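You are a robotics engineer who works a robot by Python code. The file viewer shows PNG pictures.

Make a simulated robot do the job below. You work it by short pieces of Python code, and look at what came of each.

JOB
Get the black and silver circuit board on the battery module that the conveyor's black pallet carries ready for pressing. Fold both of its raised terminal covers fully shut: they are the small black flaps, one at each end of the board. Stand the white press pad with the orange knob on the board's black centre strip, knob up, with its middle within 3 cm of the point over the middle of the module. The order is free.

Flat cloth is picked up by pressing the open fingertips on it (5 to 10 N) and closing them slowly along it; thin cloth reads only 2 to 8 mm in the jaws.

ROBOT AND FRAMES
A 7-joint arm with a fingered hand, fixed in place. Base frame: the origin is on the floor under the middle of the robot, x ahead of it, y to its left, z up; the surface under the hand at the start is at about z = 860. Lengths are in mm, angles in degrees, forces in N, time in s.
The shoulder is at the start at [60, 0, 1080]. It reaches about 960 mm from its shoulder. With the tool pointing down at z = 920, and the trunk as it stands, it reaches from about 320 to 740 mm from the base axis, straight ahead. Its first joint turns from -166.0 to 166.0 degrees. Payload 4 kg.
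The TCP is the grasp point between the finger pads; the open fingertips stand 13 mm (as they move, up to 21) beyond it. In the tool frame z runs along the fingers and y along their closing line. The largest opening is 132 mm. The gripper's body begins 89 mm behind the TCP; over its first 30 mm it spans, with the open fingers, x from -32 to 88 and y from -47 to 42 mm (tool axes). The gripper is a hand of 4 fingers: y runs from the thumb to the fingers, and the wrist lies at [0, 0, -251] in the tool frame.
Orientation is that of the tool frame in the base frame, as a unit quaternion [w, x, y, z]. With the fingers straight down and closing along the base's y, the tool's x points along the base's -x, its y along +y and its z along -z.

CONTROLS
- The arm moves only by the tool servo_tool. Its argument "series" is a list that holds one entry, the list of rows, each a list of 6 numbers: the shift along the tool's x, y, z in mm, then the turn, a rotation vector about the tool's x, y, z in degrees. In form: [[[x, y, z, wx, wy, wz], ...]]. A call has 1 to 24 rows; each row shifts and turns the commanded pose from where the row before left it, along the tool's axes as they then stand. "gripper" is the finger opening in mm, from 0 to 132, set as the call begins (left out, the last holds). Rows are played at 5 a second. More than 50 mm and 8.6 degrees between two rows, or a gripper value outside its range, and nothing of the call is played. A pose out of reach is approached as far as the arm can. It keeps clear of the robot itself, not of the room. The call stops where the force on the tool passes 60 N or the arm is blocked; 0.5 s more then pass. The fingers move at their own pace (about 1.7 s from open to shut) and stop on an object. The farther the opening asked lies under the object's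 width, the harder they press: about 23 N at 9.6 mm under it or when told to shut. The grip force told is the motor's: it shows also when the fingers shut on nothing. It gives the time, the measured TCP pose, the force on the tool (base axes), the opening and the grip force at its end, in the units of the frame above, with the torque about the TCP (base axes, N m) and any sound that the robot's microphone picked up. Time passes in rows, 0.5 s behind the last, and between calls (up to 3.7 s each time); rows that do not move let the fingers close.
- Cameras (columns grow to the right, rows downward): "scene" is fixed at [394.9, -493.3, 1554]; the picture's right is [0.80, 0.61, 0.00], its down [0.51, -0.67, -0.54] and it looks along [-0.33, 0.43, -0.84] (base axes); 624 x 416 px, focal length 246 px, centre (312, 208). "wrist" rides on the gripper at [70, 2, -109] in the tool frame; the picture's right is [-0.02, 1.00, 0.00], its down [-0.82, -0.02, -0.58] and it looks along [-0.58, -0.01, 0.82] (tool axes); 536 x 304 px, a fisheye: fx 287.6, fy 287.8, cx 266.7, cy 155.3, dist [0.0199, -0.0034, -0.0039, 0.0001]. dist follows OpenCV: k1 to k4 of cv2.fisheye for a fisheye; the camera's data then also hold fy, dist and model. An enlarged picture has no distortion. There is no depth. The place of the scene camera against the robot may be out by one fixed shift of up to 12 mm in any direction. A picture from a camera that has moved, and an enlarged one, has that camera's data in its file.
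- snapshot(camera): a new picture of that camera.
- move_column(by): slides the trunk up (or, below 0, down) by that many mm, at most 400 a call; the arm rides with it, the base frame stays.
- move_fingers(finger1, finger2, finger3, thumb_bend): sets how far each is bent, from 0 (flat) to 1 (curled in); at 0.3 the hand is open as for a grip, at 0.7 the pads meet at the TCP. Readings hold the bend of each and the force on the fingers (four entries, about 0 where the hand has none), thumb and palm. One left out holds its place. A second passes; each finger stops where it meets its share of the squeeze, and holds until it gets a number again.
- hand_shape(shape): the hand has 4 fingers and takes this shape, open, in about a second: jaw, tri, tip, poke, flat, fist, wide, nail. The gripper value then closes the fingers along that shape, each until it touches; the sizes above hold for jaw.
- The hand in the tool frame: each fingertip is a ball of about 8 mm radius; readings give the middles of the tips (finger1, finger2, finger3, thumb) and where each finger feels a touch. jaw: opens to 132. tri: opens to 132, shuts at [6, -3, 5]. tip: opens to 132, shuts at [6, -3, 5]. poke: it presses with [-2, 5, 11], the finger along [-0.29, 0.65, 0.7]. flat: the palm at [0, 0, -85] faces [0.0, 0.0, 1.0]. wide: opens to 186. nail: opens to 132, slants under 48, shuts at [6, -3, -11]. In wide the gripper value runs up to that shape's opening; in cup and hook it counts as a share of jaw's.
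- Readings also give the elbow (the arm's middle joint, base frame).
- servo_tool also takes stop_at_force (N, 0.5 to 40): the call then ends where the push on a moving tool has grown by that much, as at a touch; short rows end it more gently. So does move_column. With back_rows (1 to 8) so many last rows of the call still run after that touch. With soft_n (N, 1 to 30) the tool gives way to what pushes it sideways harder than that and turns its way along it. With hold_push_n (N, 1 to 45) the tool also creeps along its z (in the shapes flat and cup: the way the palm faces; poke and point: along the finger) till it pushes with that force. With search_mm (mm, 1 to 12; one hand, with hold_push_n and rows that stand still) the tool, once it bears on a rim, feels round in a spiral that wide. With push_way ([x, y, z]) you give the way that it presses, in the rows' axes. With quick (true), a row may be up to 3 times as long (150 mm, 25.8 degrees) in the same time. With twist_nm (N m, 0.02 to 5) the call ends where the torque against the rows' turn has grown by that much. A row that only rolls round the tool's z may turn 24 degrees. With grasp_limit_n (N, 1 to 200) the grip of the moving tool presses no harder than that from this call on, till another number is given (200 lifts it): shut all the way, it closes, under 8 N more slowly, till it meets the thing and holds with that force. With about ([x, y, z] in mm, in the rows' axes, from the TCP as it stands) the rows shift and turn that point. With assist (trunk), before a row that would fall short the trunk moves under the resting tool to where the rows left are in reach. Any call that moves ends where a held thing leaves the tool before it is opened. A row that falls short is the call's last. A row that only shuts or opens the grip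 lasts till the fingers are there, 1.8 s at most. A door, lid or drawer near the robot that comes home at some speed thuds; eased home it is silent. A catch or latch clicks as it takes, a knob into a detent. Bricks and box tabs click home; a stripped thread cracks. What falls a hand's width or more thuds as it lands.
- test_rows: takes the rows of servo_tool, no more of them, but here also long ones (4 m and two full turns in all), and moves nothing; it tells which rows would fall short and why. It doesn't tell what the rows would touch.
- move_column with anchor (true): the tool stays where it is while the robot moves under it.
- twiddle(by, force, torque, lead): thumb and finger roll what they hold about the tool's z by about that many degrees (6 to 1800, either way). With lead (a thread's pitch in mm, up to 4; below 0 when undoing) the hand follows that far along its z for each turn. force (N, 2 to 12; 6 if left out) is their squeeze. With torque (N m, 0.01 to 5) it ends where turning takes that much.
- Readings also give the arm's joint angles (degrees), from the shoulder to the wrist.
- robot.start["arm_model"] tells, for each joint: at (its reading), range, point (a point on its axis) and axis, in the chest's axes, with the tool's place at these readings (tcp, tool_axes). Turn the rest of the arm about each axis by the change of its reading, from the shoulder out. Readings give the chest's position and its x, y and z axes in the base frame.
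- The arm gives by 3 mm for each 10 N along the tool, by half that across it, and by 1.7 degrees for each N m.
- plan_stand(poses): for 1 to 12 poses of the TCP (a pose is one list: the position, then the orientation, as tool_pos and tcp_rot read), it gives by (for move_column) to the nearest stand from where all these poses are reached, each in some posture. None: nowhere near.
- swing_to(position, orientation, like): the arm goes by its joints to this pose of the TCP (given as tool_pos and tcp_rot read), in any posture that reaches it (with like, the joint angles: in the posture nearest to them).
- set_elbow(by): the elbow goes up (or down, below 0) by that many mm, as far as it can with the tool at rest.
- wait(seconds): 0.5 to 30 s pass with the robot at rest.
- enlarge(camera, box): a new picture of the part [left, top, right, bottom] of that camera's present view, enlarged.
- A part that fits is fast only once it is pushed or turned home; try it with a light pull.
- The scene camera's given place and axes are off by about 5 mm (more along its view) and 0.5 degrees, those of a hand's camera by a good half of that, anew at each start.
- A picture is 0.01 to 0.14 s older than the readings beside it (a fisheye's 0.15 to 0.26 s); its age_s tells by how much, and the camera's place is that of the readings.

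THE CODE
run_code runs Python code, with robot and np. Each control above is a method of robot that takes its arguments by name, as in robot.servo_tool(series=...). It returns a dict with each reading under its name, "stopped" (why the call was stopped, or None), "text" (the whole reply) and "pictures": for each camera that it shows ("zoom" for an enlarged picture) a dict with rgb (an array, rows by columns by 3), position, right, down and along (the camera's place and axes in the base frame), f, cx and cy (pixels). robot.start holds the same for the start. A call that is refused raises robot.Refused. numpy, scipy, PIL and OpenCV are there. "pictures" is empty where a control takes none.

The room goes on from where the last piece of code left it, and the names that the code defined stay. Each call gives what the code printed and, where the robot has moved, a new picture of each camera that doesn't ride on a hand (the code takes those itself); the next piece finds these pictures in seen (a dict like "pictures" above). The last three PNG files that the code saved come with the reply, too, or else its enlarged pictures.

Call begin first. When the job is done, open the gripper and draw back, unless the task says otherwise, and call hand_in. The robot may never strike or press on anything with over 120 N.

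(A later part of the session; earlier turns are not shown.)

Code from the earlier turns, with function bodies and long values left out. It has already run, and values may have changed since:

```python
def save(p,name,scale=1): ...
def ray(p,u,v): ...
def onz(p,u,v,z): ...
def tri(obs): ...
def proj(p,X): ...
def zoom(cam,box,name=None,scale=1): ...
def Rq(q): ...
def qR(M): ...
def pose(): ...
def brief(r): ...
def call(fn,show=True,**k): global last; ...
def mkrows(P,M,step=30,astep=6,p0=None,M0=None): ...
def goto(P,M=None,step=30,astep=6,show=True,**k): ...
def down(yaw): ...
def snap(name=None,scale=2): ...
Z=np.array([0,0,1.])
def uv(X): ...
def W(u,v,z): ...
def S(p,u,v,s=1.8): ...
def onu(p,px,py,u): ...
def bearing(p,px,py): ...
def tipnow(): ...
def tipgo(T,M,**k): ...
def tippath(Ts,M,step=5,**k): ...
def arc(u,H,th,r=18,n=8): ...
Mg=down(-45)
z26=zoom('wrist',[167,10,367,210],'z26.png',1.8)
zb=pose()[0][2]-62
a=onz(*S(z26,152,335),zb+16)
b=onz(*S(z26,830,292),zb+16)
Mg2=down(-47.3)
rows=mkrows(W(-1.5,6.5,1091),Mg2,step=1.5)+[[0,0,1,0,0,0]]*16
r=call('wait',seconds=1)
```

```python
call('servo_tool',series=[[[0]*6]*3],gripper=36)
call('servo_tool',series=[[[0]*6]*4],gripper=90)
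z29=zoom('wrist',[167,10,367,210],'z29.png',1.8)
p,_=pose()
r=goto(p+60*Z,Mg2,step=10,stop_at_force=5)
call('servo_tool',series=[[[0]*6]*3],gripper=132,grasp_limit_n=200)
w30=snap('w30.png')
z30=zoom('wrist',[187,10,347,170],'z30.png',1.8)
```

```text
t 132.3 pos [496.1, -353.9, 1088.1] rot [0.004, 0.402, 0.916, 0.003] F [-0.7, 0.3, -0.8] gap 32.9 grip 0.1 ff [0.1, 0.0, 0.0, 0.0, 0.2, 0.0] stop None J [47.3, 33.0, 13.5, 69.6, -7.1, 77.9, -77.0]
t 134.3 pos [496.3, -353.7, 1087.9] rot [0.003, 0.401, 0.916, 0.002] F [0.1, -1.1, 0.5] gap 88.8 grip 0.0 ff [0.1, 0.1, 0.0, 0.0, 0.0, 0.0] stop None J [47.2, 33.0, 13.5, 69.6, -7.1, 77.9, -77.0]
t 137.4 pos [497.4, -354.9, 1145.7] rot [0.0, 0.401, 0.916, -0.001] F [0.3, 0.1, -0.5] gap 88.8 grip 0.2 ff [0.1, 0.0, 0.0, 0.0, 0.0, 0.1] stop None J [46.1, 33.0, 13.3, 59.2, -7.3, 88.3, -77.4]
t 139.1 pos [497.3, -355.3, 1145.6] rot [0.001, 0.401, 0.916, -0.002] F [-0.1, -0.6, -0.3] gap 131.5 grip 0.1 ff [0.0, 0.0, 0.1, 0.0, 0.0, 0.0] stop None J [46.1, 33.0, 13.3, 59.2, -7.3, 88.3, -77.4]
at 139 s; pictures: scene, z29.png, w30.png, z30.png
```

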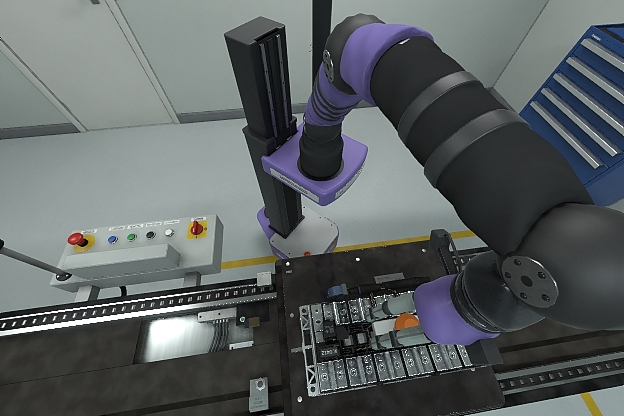

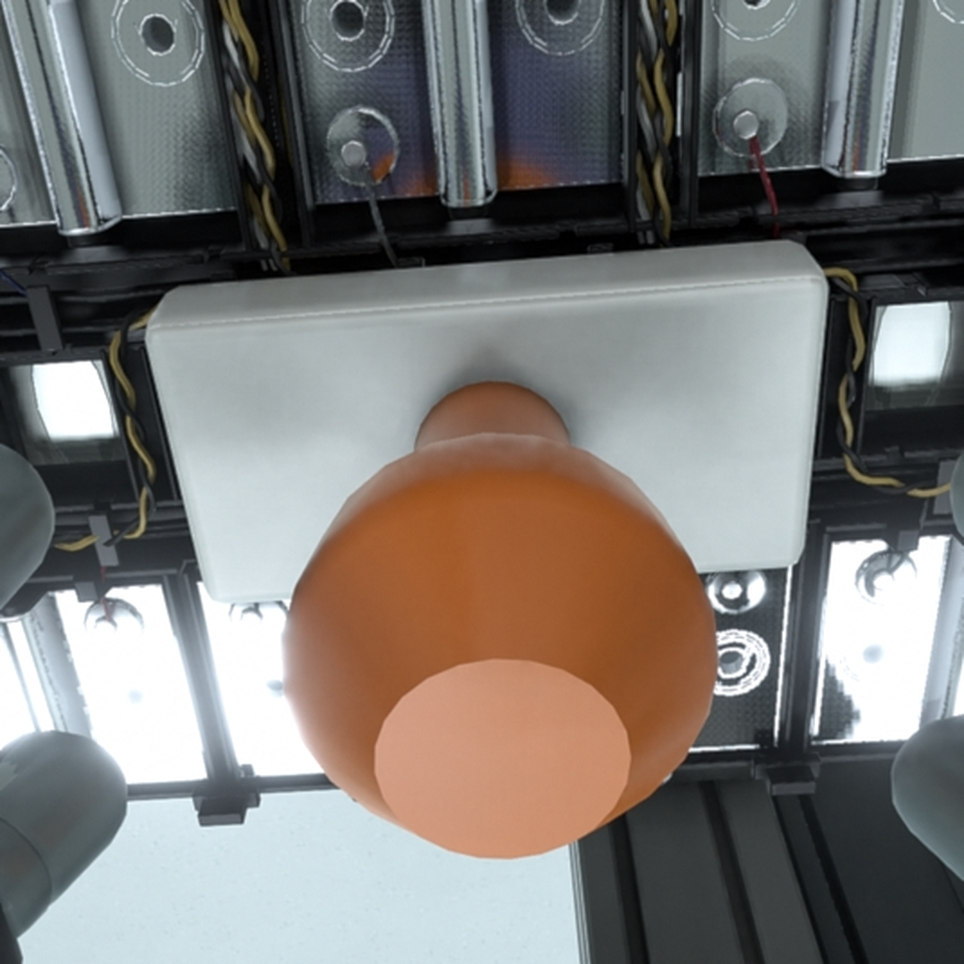

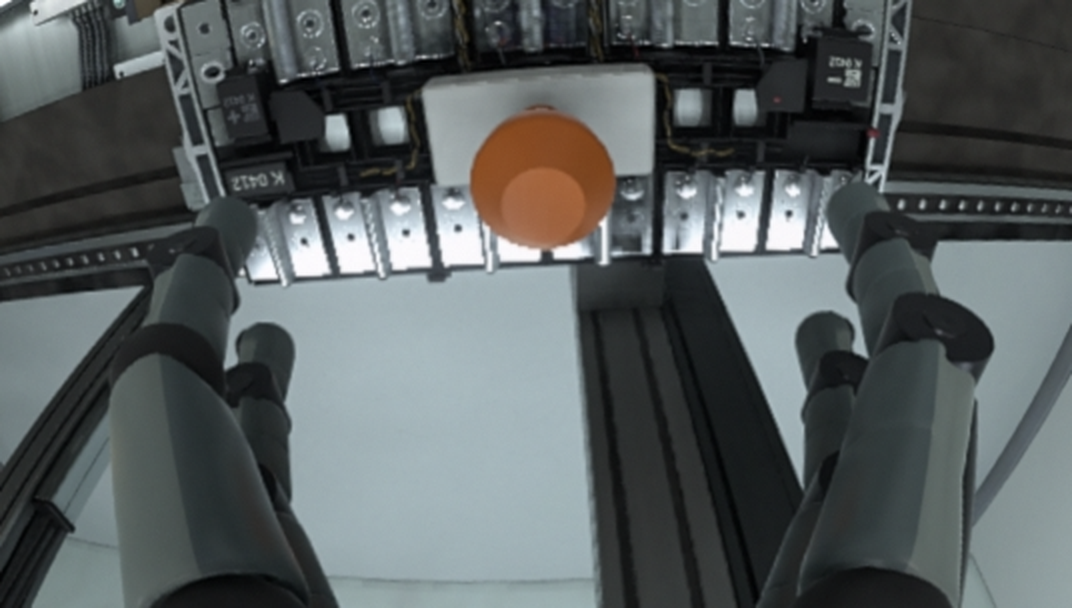

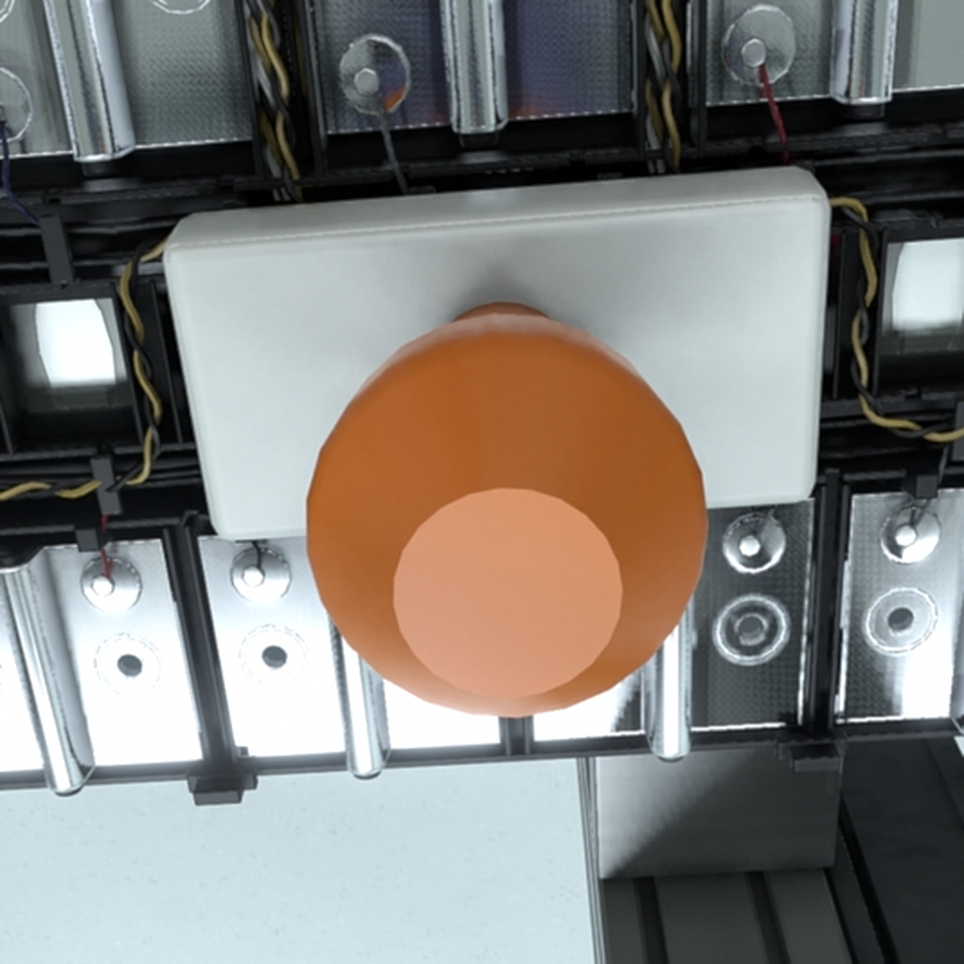

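```python
goto(W(0,-60,1170),down(-45),step=20)
call('wait',seconds=0.5)
w31=snap('w31.png')
goto(W(30,-190,1260),down(-30),step=25)
call('wait',seconds=3)
sF=zoom('scene',[270,230,510,410],'sF.png',1.6)
sG=zoom('scene',[315,285,485,375],'sG.png',1.6)
```

```text
t 140.4 pos [449.6, -305.3, 1172.3] rot [-0.003, 0.385, 0.923, 0.001] F [0.4, 0.0, -0.2] gap 131.5 grip 0.0 ff [0.1, 0.1, 0.0, 0.0, 0.0, 0.0] stop None J [48.1, 20.8, 14.3, 74.3, -4.9, 85.8, -79.0]
t 140.9 pos [451.7, -305.2, 1171.9] rot [-0.004, 0.384, 0.923, 0.002] F [0.3, -0.2, 1.2] gap 131.5 grip 0.1 ff [0.0, 0.0, 0.1, 0.1, 0.0, 0.1] stop None J [48.1, 20.9, 14.3, 74.2, -5.0, 85.9, -79.0]
t 142.8 pos [378.7, -194.5, 1259.2] rot [0.003, 0.26, 0.966, -0.003] F [-0.7, -0.3, 0.3] gap 131.5 grip 0.1 ff [0.0, 0.0, 0.0, 0.1, 0.1, 0.0] stop None J [47.8, 0.9, 16.9, 84.9, -0.5, 93.7, -90.8]
t 145.8 pos [379.9, -191.5, 1259.4] rot [0.002, 0.257, 0.966, -0.003] F [0.7, 0.0, 0.0] gap 131.5 grip 0.0 ff [0.0, 0.1, 0.0, 0.0, 0.0, 0.0] stop None J [47.6, 1.1, 17.0, 84.8, -0.5, 93.8, -90.7]
at 146 s; pictures: scene, w31.png, sF.png, sG.png
```

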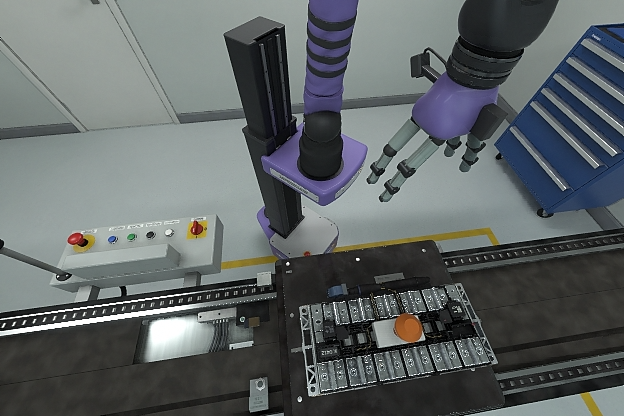

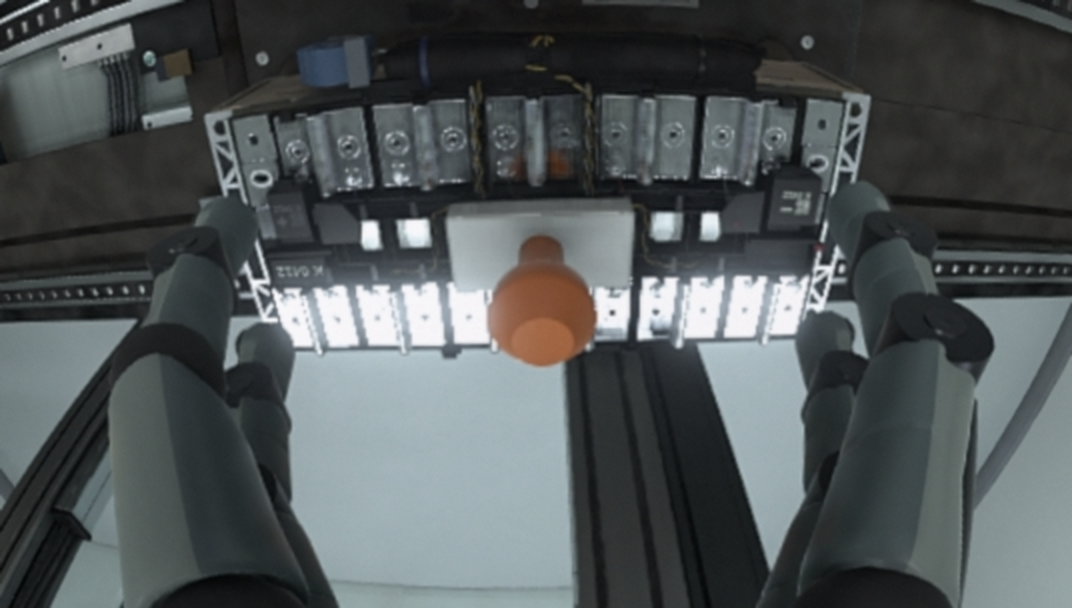

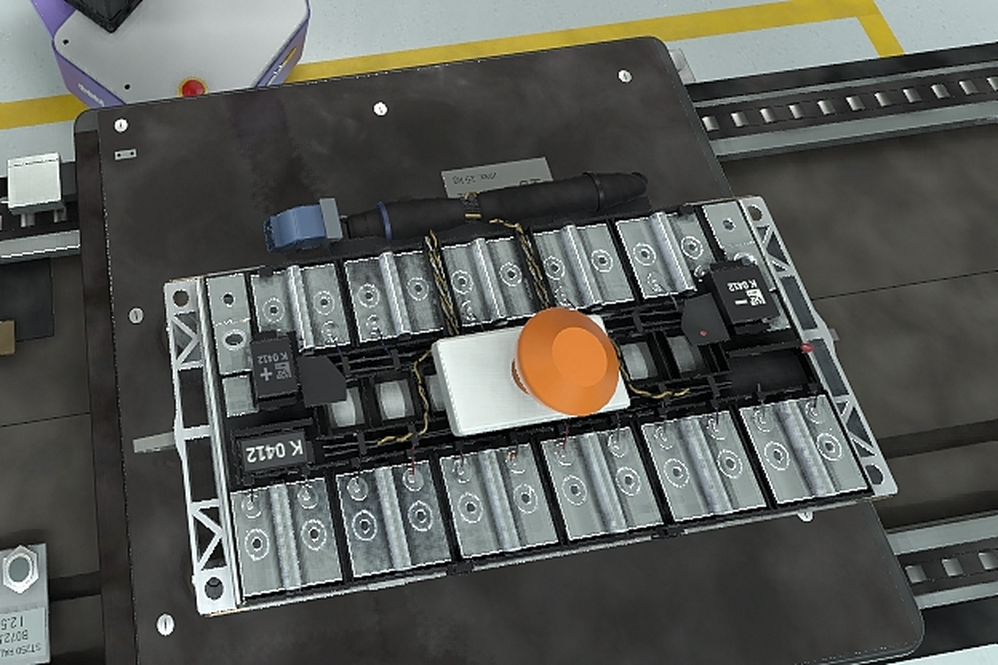

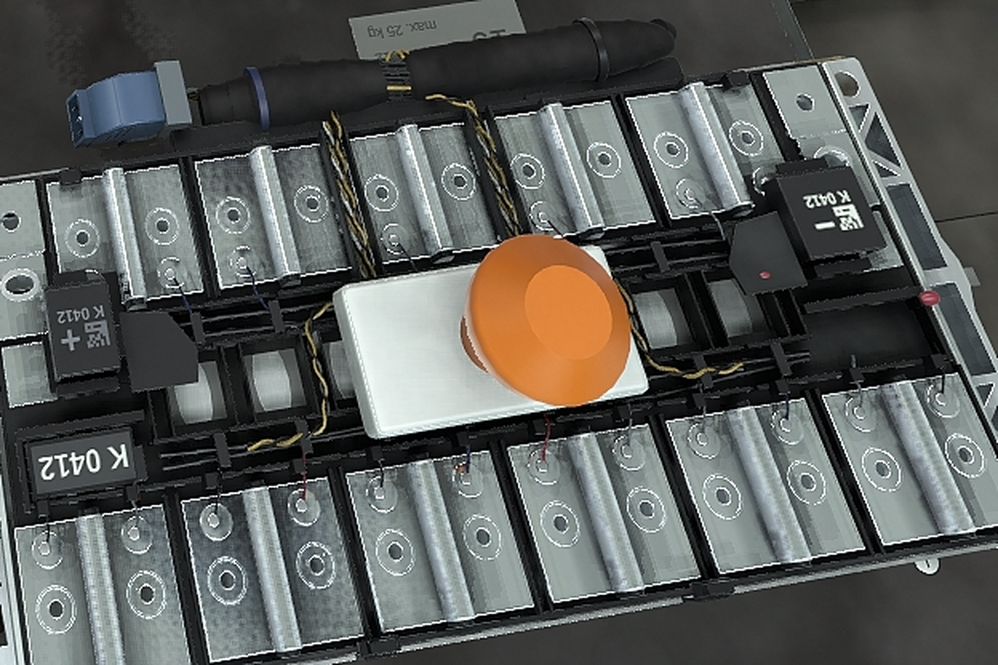

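```python
H=np.array([onz(*S(sF,*a,1.6),1003) for a in [(180,298),(213,587),(756,213),(874,474)]])
Pd=np.array([onz(*S(sG,*a,1.6),1041) for a in [(342,287),(383,436),(601,247),(650,390)]])
print(uv(H.mean(0)),uv(Pd.mean(0)),'offset',np.linalg.norm((H.mean(0)-Pd.mean(0))[:2]))
print(tri([S(z30,508,592),S(w31,543,341,2)])[0], uv(tri([S(z30,508,592),S(w31,543,341,2)])[0]))
```

```text
[  -2.6   -1.2 1003. ] [-1.900e+00 -1.000e+00  1.041e+03] offset 0.7286887273625966
[ 499.24623909 -352.63800313 1105.39894976] [   1.8    7.  1105.4]
at 146 s; pictures: none, as the robot has not moved
```

Request:
hand_in()

```text
Handed in.
```

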